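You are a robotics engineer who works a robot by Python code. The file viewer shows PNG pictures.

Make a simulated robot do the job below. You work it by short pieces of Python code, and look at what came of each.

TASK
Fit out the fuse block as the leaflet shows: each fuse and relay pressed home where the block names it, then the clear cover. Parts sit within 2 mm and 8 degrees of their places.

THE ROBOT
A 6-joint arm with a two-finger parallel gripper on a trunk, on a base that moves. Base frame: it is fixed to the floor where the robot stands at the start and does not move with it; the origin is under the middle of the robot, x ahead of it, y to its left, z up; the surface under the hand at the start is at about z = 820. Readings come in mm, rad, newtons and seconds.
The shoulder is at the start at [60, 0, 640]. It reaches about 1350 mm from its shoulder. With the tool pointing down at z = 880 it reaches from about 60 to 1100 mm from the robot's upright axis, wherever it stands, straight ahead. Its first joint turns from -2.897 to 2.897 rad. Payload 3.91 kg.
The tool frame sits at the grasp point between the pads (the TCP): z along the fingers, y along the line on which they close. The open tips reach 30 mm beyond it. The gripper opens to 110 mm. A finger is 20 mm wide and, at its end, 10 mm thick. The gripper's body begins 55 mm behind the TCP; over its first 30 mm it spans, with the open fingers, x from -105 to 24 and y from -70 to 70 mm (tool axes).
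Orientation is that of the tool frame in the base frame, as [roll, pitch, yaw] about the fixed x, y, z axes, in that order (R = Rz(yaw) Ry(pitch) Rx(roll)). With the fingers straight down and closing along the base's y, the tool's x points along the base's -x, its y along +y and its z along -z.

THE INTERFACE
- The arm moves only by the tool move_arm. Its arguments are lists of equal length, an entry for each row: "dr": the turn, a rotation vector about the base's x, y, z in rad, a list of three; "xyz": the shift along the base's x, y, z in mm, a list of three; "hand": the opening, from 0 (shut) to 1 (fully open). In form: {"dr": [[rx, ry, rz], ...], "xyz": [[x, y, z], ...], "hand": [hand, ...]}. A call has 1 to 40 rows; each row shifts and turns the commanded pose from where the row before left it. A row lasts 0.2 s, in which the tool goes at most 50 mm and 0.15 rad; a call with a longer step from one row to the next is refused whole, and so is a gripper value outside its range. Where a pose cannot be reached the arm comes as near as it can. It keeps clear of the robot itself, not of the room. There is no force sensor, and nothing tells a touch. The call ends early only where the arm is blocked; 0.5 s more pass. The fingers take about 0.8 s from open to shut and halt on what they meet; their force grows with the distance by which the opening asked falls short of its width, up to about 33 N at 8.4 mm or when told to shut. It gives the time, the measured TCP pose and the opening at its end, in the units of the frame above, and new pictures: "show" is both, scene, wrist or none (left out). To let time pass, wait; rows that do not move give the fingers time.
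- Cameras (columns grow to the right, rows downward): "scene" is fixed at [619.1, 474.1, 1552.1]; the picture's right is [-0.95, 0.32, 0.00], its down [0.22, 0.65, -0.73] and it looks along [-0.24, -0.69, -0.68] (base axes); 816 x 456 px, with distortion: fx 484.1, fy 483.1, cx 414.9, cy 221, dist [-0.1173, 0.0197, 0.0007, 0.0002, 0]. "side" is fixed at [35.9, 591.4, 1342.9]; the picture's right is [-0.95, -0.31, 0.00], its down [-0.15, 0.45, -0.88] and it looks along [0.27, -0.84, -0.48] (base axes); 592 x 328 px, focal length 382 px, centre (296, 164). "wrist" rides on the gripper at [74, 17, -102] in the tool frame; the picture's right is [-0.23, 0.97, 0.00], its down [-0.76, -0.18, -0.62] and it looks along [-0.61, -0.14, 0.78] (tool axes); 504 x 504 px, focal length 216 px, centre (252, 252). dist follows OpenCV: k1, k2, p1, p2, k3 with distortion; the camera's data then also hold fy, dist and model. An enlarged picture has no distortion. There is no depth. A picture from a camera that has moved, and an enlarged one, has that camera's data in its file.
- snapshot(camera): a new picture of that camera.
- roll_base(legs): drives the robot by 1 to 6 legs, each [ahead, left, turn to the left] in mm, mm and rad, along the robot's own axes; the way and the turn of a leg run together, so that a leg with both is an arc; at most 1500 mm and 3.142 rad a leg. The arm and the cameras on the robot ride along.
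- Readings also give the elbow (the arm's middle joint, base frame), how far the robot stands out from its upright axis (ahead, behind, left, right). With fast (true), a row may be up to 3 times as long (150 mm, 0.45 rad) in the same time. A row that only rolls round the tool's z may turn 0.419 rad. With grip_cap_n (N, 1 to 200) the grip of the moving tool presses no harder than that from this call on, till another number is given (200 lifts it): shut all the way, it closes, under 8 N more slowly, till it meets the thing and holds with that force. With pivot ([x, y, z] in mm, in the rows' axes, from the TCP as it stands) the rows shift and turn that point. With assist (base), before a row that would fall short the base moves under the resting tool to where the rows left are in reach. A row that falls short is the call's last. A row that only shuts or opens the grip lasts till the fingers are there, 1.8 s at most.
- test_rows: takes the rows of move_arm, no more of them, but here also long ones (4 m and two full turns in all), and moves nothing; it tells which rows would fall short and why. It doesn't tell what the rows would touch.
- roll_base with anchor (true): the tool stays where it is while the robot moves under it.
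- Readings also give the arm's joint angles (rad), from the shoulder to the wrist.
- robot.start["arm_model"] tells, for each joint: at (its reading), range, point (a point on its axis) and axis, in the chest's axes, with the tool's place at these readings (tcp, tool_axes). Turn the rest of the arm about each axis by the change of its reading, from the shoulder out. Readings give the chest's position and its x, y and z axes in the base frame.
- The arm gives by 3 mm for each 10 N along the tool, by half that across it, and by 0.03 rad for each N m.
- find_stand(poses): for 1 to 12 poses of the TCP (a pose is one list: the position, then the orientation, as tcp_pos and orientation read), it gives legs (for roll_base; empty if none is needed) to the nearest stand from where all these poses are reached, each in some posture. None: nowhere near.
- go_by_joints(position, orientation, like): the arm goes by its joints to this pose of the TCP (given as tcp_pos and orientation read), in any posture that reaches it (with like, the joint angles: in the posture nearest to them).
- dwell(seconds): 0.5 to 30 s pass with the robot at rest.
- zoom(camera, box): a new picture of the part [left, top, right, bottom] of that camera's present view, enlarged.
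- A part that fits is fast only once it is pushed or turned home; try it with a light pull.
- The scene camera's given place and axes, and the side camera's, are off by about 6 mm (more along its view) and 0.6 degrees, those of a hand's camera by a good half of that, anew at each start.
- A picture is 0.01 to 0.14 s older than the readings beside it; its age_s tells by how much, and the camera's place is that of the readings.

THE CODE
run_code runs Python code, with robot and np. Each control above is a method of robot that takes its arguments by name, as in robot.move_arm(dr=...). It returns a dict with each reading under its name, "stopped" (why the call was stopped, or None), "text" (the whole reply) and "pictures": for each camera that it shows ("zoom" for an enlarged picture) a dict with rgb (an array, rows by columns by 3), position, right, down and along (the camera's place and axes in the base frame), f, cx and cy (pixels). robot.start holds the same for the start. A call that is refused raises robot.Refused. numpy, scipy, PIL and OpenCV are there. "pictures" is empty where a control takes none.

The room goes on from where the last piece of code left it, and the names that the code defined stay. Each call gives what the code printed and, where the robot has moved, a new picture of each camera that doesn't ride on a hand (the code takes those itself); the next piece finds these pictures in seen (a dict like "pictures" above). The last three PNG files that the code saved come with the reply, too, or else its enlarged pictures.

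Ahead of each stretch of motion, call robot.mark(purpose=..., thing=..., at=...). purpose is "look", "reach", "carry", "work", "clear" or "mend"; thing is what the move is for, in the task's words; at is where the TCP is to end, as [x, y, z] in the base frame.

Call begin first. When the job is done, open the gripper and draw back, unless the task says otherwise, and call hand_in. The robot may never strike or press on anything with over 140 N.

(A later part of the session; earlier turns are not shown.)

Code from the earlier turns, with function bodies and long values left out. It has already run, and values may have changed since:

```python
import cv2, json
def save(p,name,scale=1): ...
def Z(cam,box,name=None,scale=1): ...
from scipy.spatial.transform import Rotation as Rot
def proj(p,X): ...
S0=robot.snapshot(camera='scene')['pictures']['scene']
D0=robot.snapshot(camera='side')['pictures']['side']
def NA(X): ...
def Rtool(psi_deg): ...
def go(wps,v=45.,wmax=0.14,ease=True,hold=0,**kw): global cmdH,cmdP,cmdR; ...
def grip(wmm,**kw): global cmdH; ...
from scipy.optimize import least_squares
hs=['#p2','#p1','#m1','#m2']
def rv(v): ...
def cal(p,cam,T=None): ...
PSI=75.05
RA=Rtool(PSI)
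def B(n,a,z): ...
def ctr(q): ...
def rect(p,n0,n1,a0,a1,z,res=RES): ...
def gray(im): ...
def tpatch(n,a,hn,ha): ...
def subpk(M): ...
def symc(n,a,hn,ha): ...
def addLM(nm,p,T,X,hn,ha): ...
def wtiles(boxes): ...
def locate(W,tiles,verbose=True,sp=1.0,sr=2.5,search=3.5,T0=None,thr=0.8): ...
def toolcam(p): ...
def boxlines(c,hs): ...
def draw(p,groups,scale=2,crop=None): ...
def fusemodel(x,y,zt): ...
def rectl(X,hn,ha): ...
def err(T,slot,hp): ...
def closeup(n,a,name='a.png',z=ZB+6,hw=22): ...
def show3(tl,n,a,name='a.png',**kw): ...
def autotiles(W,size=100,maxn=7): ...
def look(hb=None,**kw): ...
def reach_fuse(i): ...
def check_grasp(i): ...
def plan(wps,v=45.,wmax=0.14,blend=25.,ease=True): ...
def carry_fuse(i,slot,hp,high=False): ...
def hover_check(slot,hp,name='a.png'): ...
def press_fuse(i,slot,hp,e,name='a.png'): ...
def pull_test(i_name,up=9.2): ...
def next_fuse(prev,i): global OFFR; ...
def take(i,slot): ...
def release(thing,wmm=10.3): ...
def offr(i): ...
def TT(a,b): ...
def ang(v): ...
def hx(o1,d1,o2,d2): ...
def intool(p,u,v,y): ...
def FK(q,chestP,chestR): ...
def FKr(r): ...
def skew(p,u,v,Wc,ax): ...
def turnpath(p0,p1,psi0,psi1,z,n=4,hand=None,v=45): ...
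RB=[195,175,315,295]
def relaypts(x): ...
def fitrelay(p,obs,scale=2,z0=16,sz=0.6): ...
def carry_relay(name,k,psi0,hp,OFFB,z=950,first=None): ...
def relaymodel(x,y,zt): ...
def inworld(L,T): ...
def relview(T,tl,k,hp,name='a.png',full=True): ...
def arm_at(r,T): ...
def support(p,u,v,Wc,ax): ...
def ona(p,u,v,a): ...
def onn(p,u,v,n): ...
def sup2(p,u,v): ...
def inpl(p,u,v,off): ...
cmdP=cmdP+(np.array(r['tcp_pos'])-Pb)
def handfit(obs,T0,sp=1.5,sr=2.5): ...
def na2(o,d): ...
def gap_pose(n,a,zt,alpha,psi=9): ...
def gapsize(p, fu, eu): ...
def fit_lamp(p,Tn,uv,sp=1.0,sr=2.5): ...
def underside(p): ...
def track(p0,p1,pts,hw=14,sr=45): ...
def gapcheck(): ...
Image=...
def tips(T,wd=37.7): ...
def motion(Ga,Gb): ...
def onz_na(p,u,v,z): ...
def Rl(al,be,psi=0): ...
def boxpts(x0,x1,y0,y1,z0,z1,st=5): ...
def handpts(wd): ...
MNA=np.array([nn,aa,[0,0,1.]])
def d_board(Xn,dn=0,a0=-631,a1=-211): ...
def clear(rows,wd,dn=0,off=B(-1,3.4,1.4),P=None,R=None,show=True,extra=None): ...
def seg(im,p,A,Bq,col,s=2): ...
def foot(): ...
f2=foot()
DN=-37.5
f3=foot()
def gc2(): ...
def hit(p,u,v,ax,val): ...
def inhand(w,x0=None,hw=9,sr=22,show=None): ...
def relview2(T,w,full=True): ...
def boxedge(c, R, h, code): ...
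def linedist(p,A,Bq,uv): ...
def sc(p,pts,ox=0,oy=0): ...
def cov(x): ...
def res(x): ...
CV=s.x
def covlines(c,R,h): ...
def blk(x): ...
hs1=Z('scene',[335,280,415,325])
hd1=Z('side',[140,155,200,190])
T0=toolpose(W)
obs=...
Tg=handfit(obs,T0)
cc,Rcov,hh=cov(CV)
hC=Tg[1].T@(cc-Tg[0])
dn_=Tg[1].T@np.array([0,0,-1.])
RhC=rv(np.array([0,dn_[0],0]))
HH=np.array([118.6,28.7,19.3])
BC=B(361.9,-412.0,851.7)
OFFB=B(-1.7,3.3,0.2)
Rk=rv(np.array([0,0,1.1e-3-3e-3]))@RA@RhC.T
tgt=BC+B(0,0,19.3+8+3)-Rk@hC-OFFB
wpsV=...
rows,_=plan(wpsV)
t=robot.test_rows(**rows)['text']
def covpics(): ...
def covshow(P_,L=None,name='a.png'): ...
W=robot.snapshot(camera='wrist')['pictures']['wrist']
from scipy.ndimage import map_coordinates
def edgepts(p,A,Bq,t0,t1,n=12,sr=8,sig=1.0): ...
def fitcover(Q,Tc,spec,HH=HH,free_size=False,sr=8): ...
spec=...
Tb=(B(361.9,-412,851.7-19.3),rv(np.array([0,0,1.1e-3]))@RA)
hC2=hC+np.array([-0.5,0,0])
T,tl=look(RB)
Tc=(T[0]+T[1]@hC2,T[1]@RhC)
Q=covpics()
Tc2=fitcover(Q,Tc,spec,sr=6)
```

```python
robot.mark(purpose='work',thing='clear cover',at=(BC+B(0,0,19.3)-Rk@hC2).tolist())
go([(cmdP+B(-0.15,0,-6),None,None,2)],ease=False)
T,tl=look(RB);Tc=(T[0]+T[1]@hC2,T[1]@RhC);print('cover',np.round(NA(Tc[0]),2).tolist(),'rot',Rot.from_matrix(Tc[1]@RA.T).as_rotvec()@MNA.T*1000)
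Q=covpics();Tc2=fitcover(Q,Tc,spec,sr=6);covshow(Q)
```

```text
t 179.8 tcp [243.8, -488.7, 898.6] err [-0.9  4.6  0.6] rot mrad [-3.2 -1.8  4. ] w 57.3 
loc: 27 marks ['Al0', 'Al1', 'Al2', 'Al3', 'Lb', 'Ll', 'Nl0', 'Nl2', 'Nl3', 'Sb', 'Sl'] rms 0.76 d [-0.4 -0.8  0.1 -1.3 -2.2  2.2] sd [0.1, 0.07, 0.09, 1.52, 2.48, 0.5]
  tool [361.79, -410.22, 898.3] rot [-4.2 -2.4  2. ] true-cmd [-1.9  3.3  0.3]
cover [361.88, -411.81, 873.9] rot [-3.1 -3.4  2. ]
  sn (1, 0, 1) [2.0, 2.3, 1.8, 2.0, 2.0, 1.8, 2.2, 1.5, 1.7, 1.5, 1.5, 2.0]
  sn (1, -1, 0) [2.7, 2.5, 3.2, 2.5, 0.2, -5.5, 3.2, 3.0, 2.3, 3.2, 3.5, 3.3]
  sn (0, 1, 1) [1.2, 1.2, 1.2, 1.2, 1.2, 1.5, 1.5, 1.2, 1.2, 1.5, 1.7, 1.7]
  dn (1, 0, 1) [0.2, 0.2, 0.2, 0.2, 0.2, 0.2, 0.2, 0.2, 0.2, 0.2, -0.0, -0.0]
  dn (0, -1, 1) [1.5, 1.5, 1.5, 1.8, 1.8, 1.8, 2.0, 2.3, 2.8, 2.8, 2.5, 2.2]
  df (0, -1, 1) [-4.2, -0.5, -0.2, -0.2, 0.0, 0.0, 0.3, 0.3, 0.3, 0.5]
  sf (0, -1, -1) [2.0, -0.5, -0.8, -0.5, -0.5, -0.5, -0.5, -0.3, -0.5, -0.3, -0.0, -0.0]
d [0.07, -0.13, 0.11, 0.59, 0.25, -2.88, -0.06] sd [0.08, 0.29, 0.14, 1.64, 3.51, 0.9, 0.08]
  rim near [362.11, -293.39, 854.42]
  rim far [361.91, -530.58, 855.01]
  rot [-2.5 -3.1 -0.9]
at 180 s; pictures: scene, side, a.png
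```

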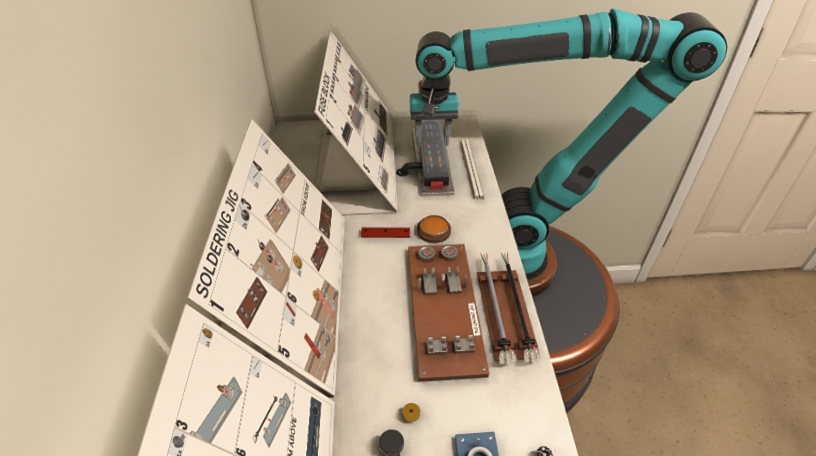

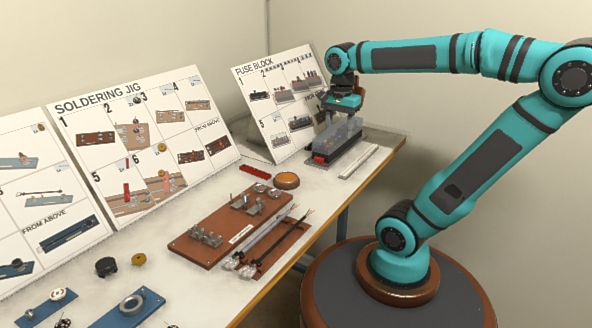

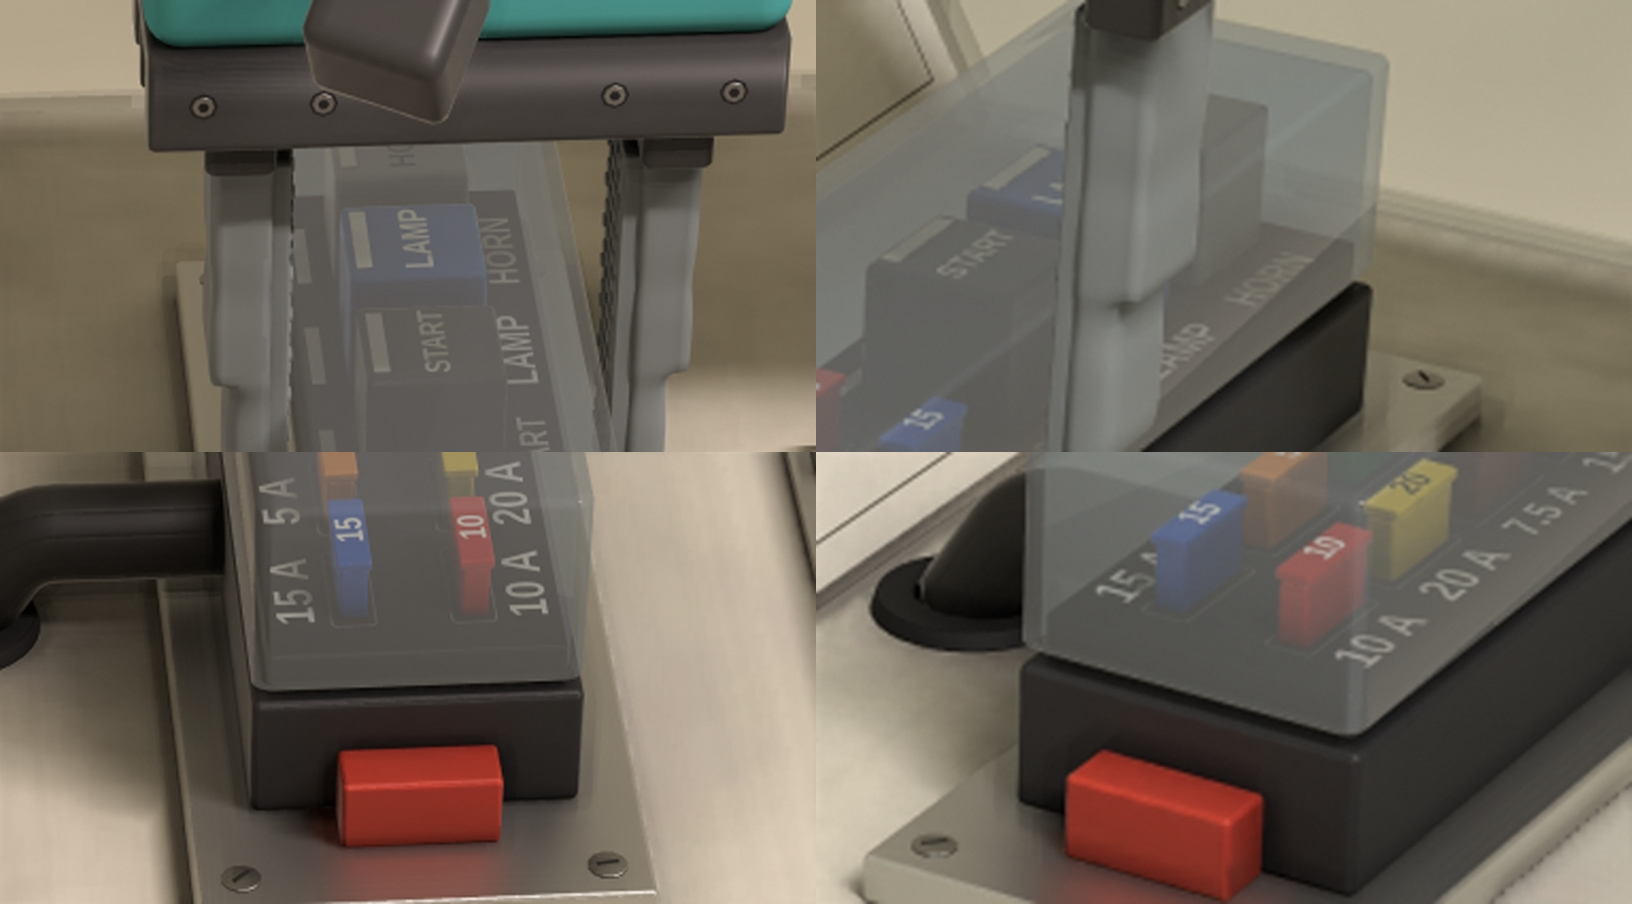

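```python
go([(cmdP+B(0,0,-12),None,None,3)],ease=False,hold=1)
T,tl=look(RB);Tc=(T[0]+T[1]@hC2,T[1]@RhC);print('cover',np.round(NA(Tc[0]),2).tolist(),'rot',Rot.from_matrix(Tc[1]@RA.T).as_rotvec()@MNA.T*1000)
Q=covpics();Tc2=fitcover(Q,Tc,spec,sr=8);covshow(Q)
```

```text
t 180.9 tcp [244.8, -489.1, 896.7] err [ 0.1  4.2 10.7] rot mrad [-1.8 -4.3  4. ] w 57.3 
loc: 26 marks ['Al0', 'Al1', 'Al2', 'Al3', 'Lb', 'Ll', 'Nl0', 'Nl2', 'Nl3', 'Sb', 'Sl'] rms 0.77 d [-0.5 -0.4  0.2 -2.5 -1.8  0.4] sd [0.09, 0.07, 0.1, 1.66, 2.4, 0.52]
  tool [361.74, -410.67, 895.62] rot [-2.8 -4.3  2.6] true-cmd [-1.9  2.8  9.6]
cover [361.87, -412.22, 871.22] rot [-1.2 -4.8  2.6]
  sn (1, 0, 1) [1.8, 1.8, 1.5, 1.5, 2.0, 1.2, 2.0, 2.2, 1.5, 2.2, 1.5, 1.7]
  sn (1, -1, 0) [3.0, 3.5, 3.0, 0.5, -4.5, -7.5, 3.5, 3.0, 3.5, 3.8, 7.5, 5.0]
  sn (0, 1, 1) [1.5, 1.3, 1.5, 1.5, 1.8, 1.8, 1.8, 1.5, 2.0, 2.0, 2.0, 2.0]
  dn (1, 0, 1) [0.5, 0.5, 0.3, 0.3, 0.3, 0.3, 0.3, 0.3, 0.3, 0.3, 0.3, 0.3]
  dn (0, -1, 1) [1.5, 1.5, 1.7, 1.7, 1.7, 2.0, 2.2, 2.7, 3.0, 3.0, 3.0, 2.7]
  df (0, -1, 1) [-0.8, -0.8, -0.5, -0.5, -0.3, -0.0, -0.0, -0.0, 0.2]
  sf (0, -1, -1) [7.5, -1.5, -0.5, -0.5, -0.5, -0.5, -0.5, -0.5, -0.2, 0.0, 0.0, 0.0]
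d [0.08, -0.11, 0.11, 0.73, -0.23, -3.36, -0.07] sd [0.08, 0.3, 0.14, 1.63, 3.5, 0.94, 0.08]
  rim near [362.13, -293.73, 851.97]
  rim far [361.96, -530.93, 852.09]
  rot [-0.5 -5.1 -0.7]
at 181 s; pictures: scene, side, a.png
```

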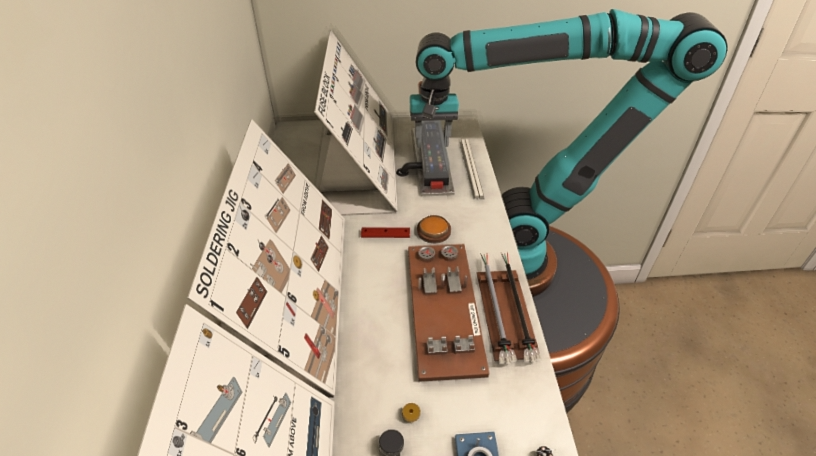

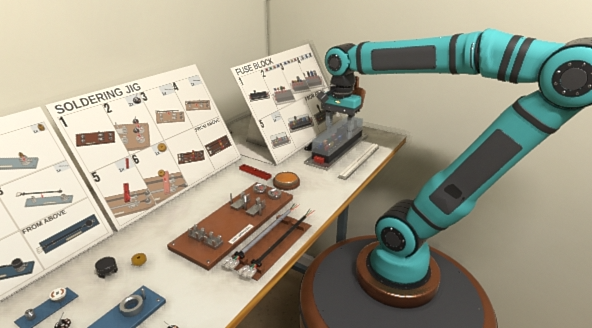

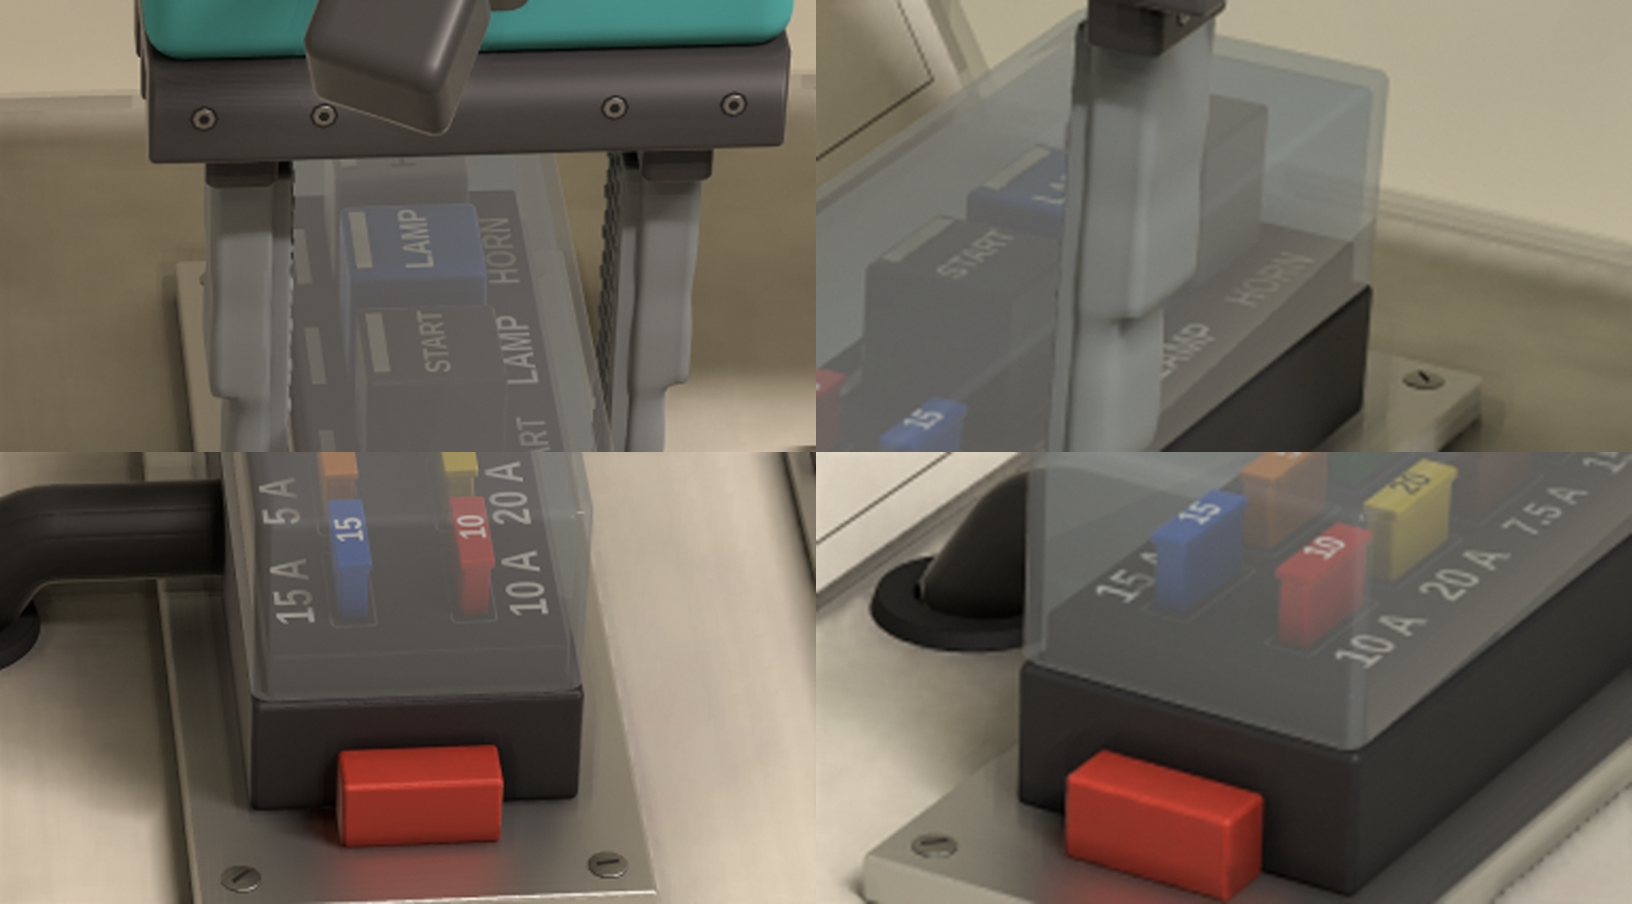

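```python
z1=T[0][2]
pull_test('cover',up=11.3)
T,tl=look(RB);Tc=(T[0]+T[1]@hC2,T[1]@RhC);print('rose',T[0][2]-z1,'cover',np.round(NA(Tc[0]),2).tolist())
Q2=covpics();Tc2=fitcover(Q2,Tc,spec,sr=8);covshow(Q2)
```

```text
t 181.8 tcp [244.8, -489.1, 896.7] err [ 0.1  4.2 -0.6] rot mrad [-1.8 -4.3  4. ] w 57.3 
  rose under the pull by 0.0
loc: 26 marks ['Al0', 'Al1', 'Al2', 'Al3', 'Lb', 'Ll', 'Nl0', 'Nl2', 'Nl3', 'Sb', 'Sl'] rms 0.77 d [-0.5 -0.4  0.2 -2.5 -1.9  0.4] sd [0.09, 0.07, 0.1, 1.66, 2.43, 0.52]
  tool [361.75, -410.68, 895.62] rot [-2.5 -4.2  2.6] true-cmd [-1.9  2.8 -1.7]
rose 0.008215264407112954 cover [361.87, -412.22, 871.22]
  sn (1, 0, 1) [-3.3, 2.0, 2.2, 1.5, 2.0, 1.5, 1.7, 2.5, 1.5, 2.2, 1.7, 1.5]
  sn (1, -1, 0) [2.7, 3.5, 3.0, 0.5, -4.3, -7.5, 3.5, 3.0, 3.5, 3.8, 7.5, 5.0]
  sn (0, 1, 1) [1.5, 1.2, 1.2, 1.5, 1.7, 1.7, 1.7, 1.5, 2.0, 2.0, 2.0, 2.0]
  dn (1, 0, 1) [0.5, 0.5, 0.3, 0.3, 0.3, 0.3, 0.3, 0.3, 0.3, 0.3, 0.3, 0.2]
  dn (0, -1, 1) [1.5, 1.5, 1.7, 1.7, 1.7, 2.0, 2.2, 2.7, 3.0, 3.0, 2.8, 2.8]
  df (0, -1, 1) [-0.8, -0.8, -0.5, -0.5, -0.3, -0.3, -0.0, -0.0, 0.2]
  sf (0, -1, -1) [2.3, -0.7, -0.7, -0.5, -0.5, -0.5, -0.5, -0.5, -0.3, -0.0, -0.0, -0.0]
d [0.08, -0.08, 0.1, 0.81, -0.74, -3.32, -0.08] sd [0.08, 0.3, 0.14, 1.61, 3.79, 0.93, 0.08]
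  rim near [362.14, -293.7, 852.0]
  rim far [361.98, -530.9, 852.05]
  rot [-0.2 -5.4 -0.7]
at 182 s; pictures: scene, side, a.png
```

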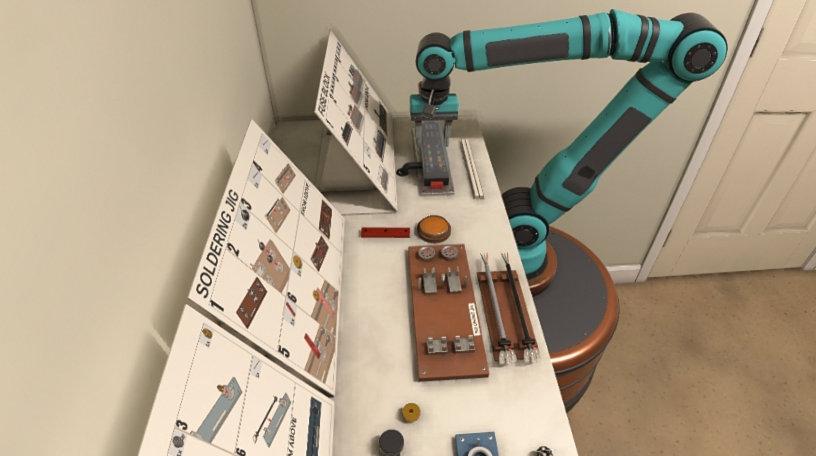

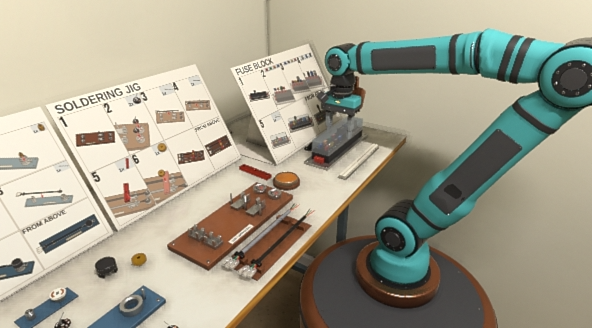

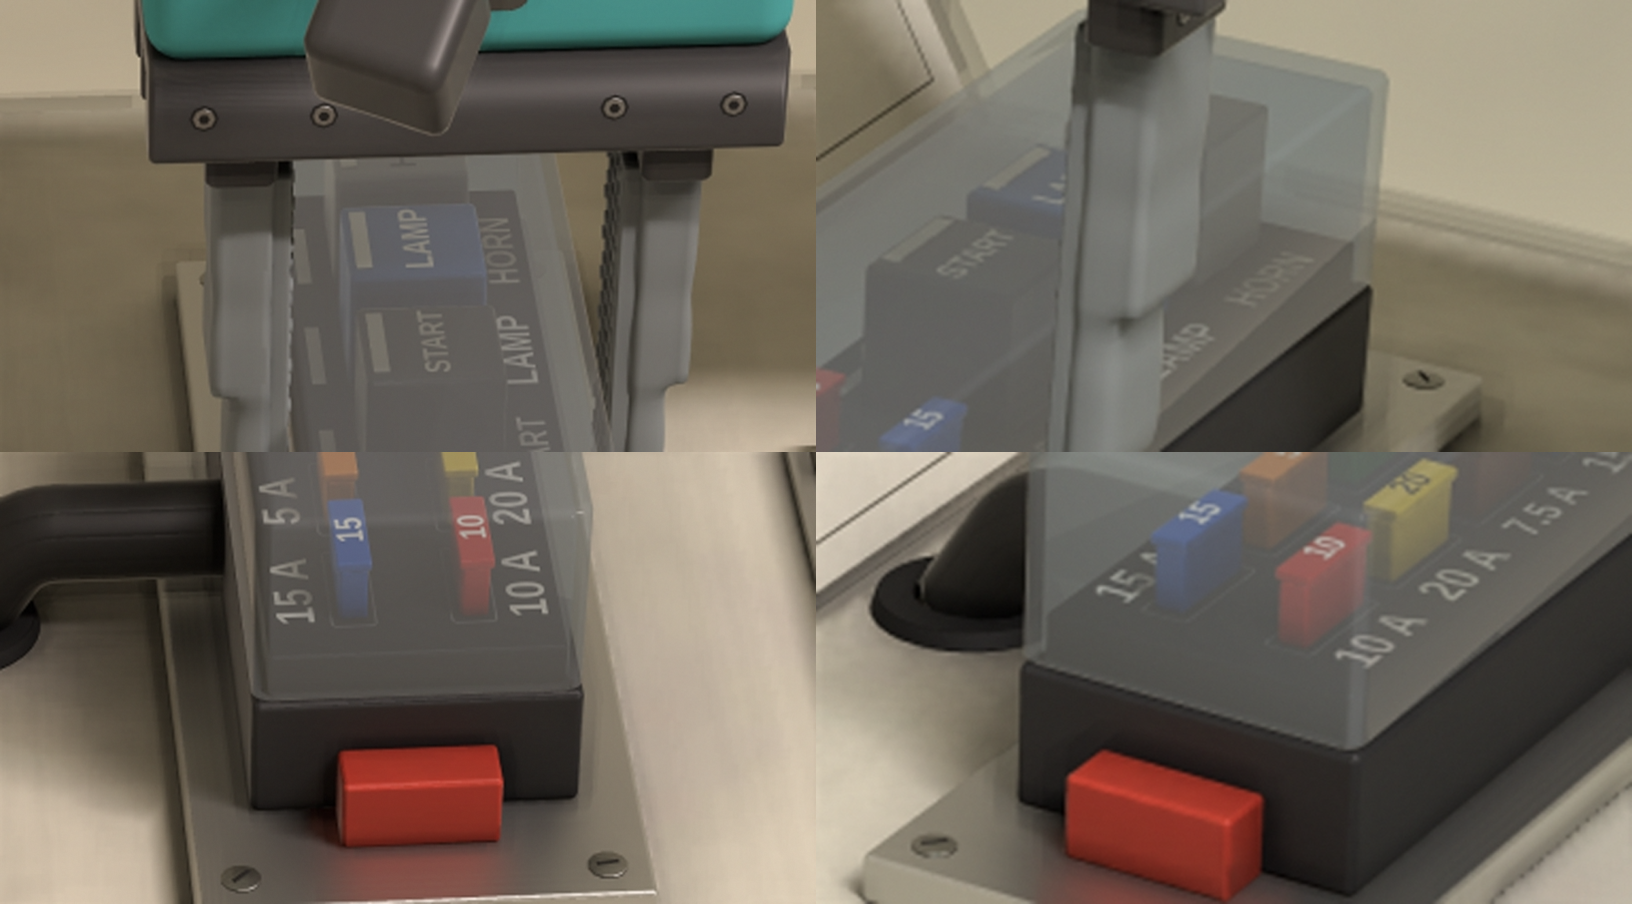

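```python
end=cmdP+B(-25,0,130)
robot.mark(purpose='clear',thing='clear cover',at=(end+OFFB).tolist())
grip(84)
T,tl=look(RB);print('hand sprang up on release by',T[0][2]-z1)
wpsE=[(cmdP+B(0,0,36),None,None,20),(end,None,None,35)]
rows,_=plan(wpsE);t=robot.test_rows(**rows)['text'];print(t);assert 'every row' in t
go(wpsE)
Q3=covpics();_=fitcover(Q3,Tc,spec,sr=8);covshow(Q3)
fs=Z('scene',[385,108,480,200]);fd=Z('side',[290,108,385,172])
Image.fromarray(np.hstack([cv2.resize(fs['rgb'][:,150:666],(1032,906),interpolation=cv2.INTER_CUBIC),cv2.resize(fd['rgb'][:,40:500],(1270,906),interpolation=cv2.INTER_CUBIC)])).save('b.png')
save(Z('wrist',[140,60,360,280]),'c.png',2)
f6=foot();print('leaflet',track(f3[0],f6[0],[(605/2,485/2),(725/2,565/2),(720/2,110/2),(325/2,140/2)],hw=14,sr=20))
```

```text
t 182.3 tcp [242.9, -490.5, 896.6] err [-1.8  2.8 -0.7] rot mrad [-1.8 -4.3  4. ] w 84.5 
loc: 26 marks ['Al1', 'Al2', 'Al3', 'Lb', 'Ll', 'Nl0', 'Nl1', 'Nl2', 'Nl3', 'Sb', 'Sl'] rms 0.77 d [-0.8  0.4 -1.  -0.8 -2.1  2.2] sd [0.1, 0.07, 0.1, 1.5, 2.49, 0.55]
  tool [361.35, -411.61, 897.16] rot [-2.2 -4.   2.2] true-cmd [-2.3  1.9 -0.1]
hand sprang up on release by 1.5450602285346804
every row is in reach
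t 184.0 tcp [218.9, -481.3, 1027.0] err [-1.6  5.6 -0.3] rot mrad [-1.8 -4.3  3. ] w 84.5 
  sn (1, 0, 1) [-3.3, 1.7, 2.0, 1.5, 2.0, 1.5, 1.7, 2.2, 1.2, 2.2, 1.5, 1.5]
  sn (1, -1, 0) [2.7, 3.5, 3.0, 0.5, -4.8, -7.5, 3.2, 2.7, 3.5, 3.0, 7.5, 4.7]
  sn (0, 1, 1) [1.5, 1.2, 1.2, 1.5, 1.7, 1.7, 1.7, 1.5, 2.0, 2.0, 2.0, 2.0]
  dn (1, 0, 1) [0.3, 0.3, 0.3, 0.3, 0.3, 0.3, 0.3, 0.3, 0.3, 0.3, 0.3, 0.2]
  dn (0, -1, 1) [1.5, 1.5, 1.5, 1.7, 1.7, 2.0, 2.2, 2.7, 3.0, 2.8, 2.8, 2.8]
  df (0, -1, 1) [-0.8, -0.5, -0.5, -0.3, -0.3, -0.0, -0.0, -0.0, 0.2]
  sf (0, -1, -1) [-0.7, -0.5, -0.5, -0.5, -0.5, -0.5, -0.2, 1.8, 1.5, 1.5, 1.5, 1.5]
d [0.13, -0.07, 0.06, 1.1, -0.53, -2.8, -0.07] sd [0.09, 0.3, 0.15, 1.66, 3.66, 1.0, 0.08]
  rim near [362.12, -293.69, 851.99]
  rim far [362.08, -530.89, 851.97]
  rot [ 0.1 -5.2 -0.2]
leaflet [[ 0.8  0.2  1. ]
 [ 0.9 -0.   1. ]
 [ 1.  -0.1  0.9]
 [ 1.   0.1  1. ]]
at 184 s; pictures: scene, side, a.png, c.png
```

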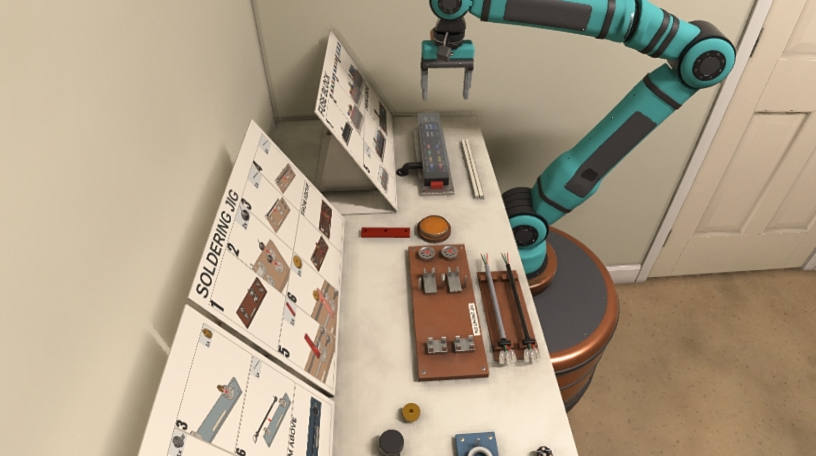

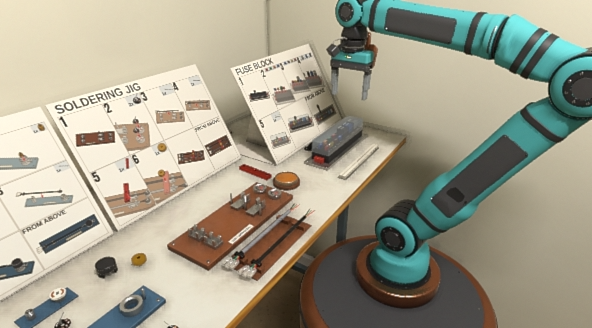

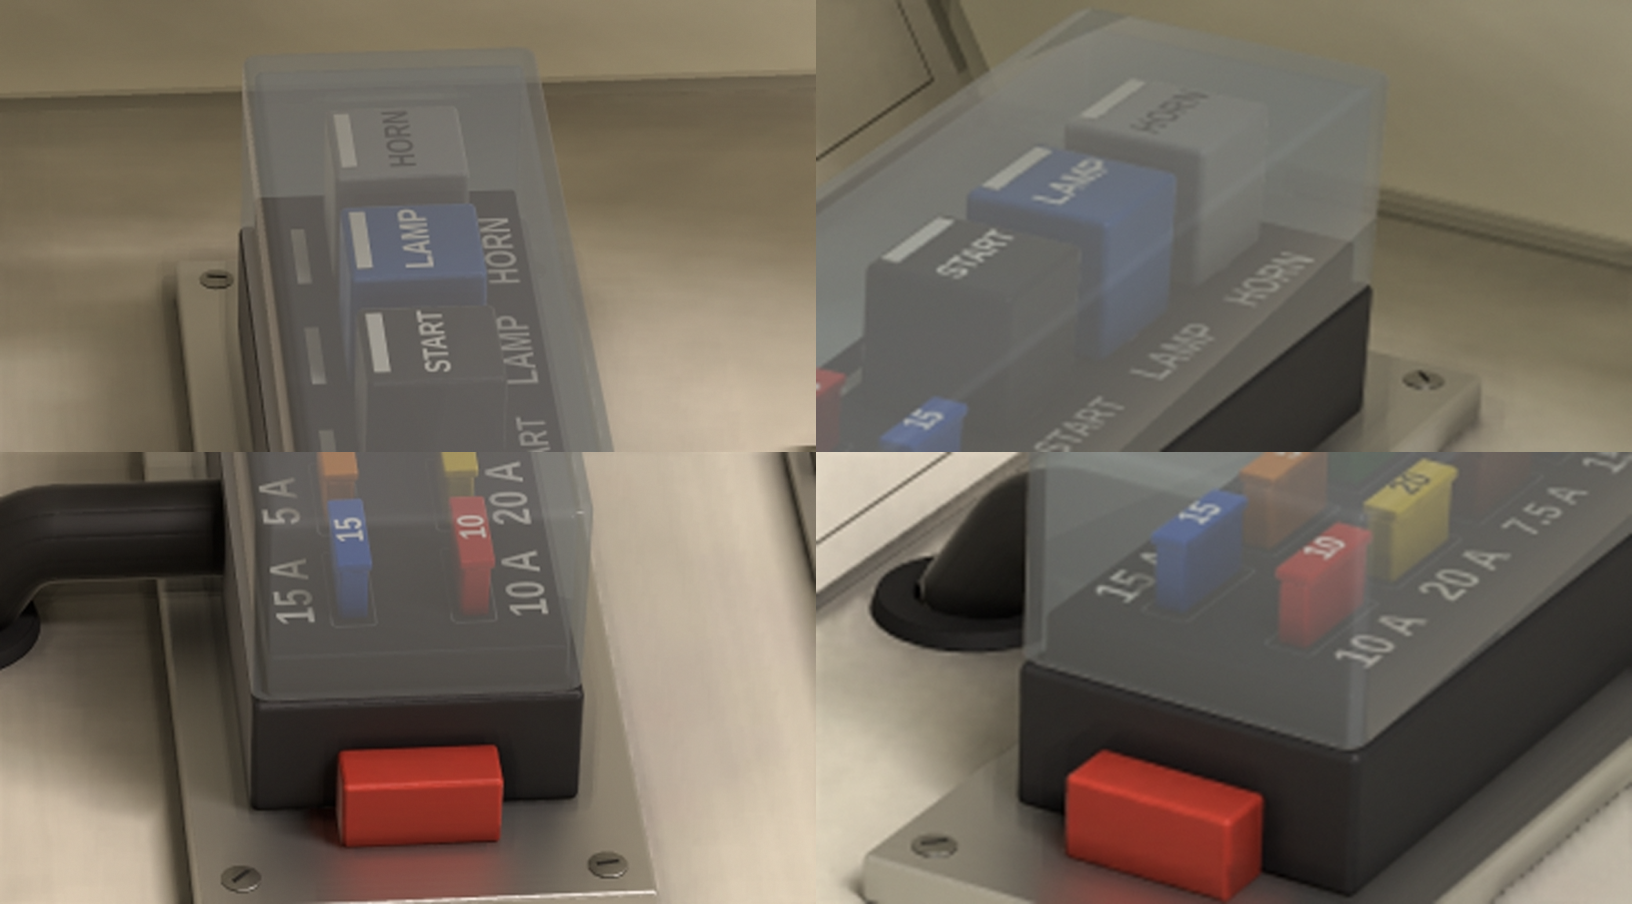

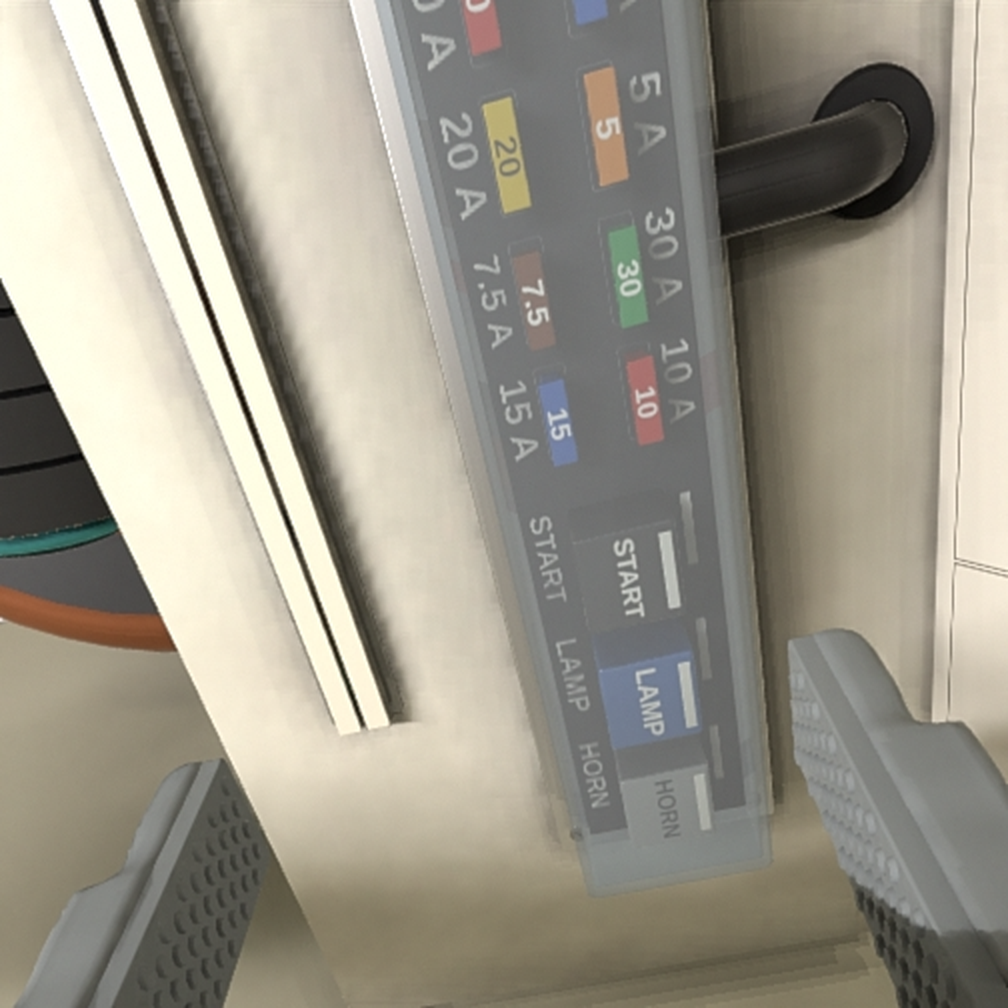

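```python
sN=robot.snapshot(camera='scene')['pictures']['scene'];dN=robot.snapshot(camera='side')['pictures']['side']
Image.fromarray(np.vstack([np.hstack([S0['rgb'],sN['rgb']]),np.hstack([cv2.resize(D0['rgb'],(816,452)),cv2.resize(dN['rgb'],(816,452))])])).save('a.png')
d6=Z('side',[255,105,365,175]);save(d6,'b.png',2.5)
ps,pd=f6[1],cal(d6,'side')
ms=track(f2[0],f6[0],[(833/2,795/2),(805/2,555/2),(790/2,298/2)],hw=12,sr=8);print(ms)
print('foot near then',[495.7,-210.6],'now',np.round(onz_na(ps,833/2+ms[0,0],803/2+ms[0,1],825),1))
print('far line then',[500.1,-472.2],'now',np.round(onz_na(ps,795/2+ms[2,0],300/2+ms[2,1],832.3),1))
pts=[(384,232),(434,228),(411,412),(391,441),(437,346),(505,352),(473,168),(475,442)]
print(np.round(track(S0,sN,pts,hw=9,sr=4),2))
```

```text
[[ 0.7  0.2  1. ]
 [ 0.9  0.1  1. ]
 [ 0.9 -0.6  0.9]]
foot near then [495.7, -210.6] now [ 458.1 -210.6  825. ]
far line then [500.1, -472.2] now [ 461.8 -472.8  832.3]
[[ 0.1  0.1  0.9]
 [ 0.4 -0.8  0.8]
 [-0.   0.   1. ]
 [-0.2 -0.1  1. ]
 [ 0.   0.   1. ]
 [-0.   0.1  1. ]
 [-0.9 -2.5  0.6]
 [-0.   0.1  1. ]]
at 184 s; pictures: a.png, b.png
```

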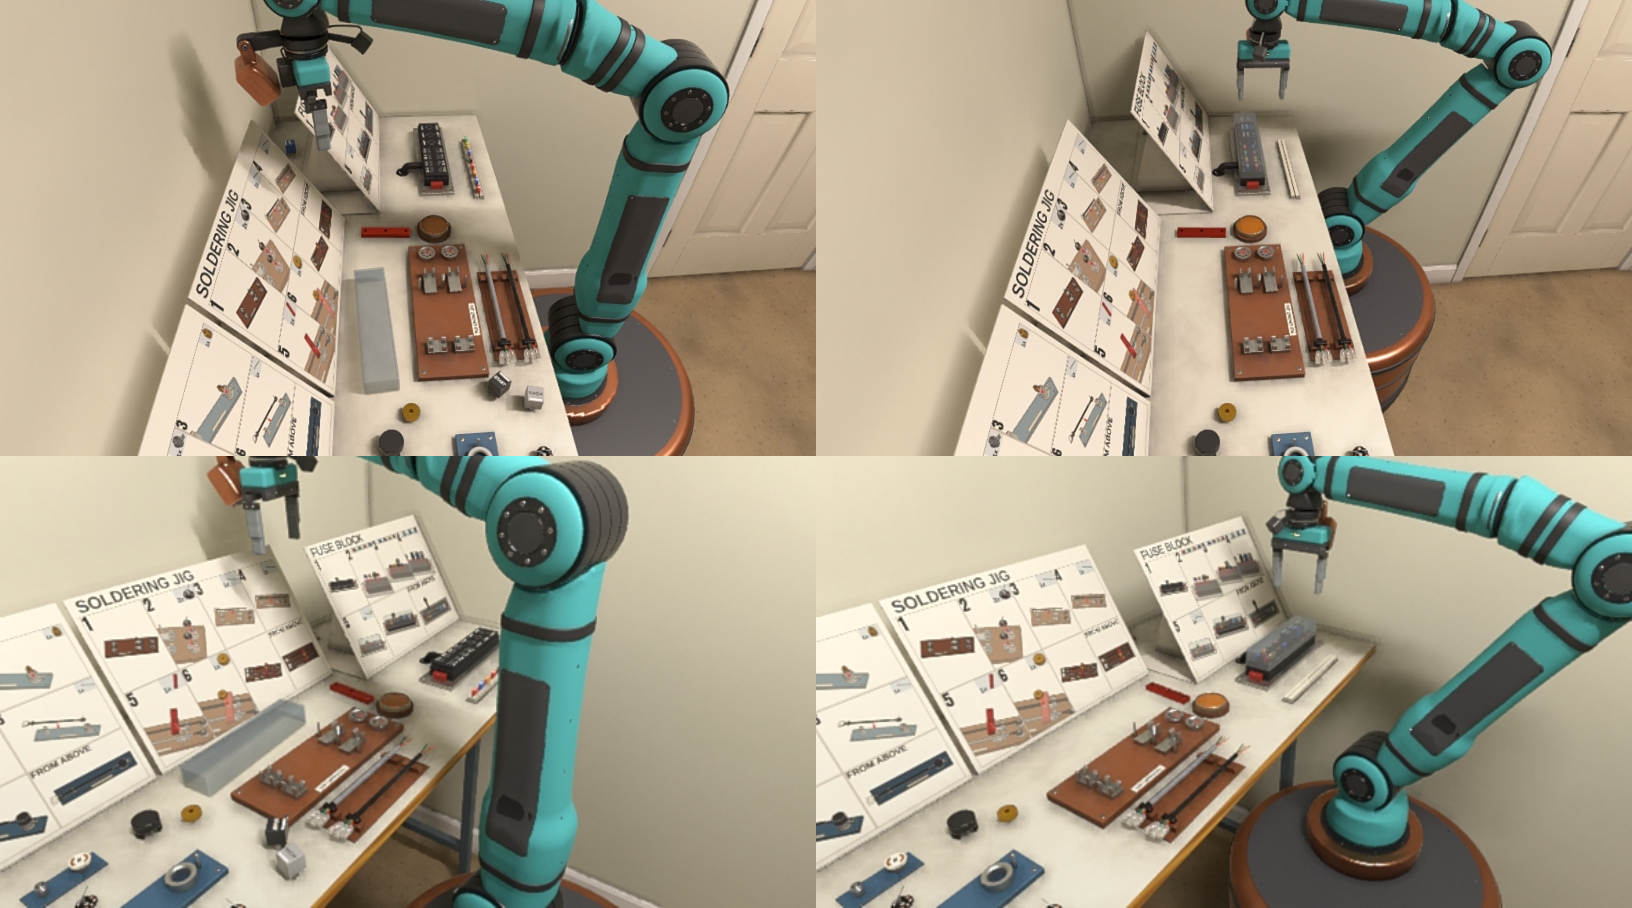

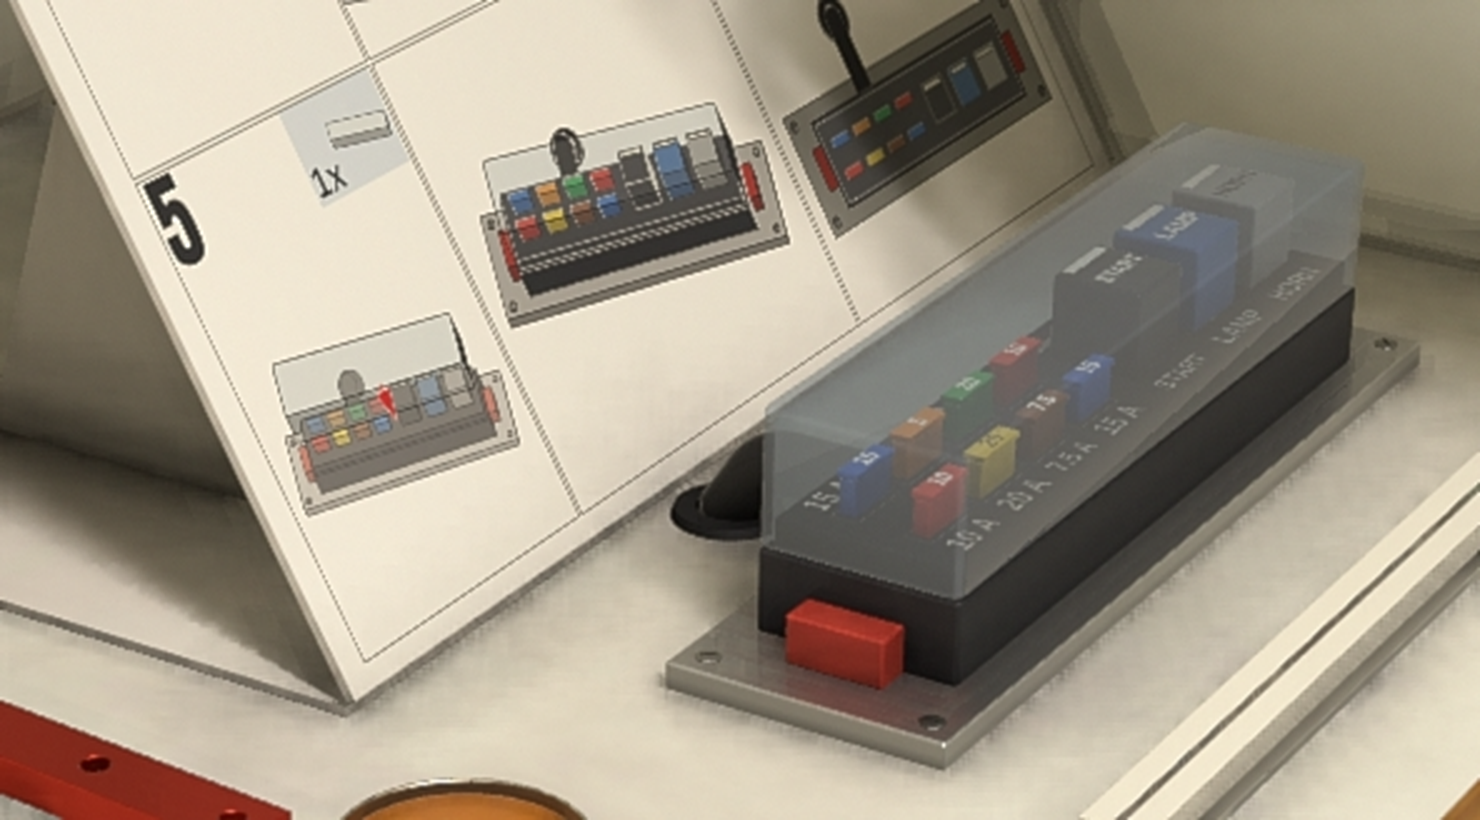

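Request:
hand_in()

```text
Handed in.
```

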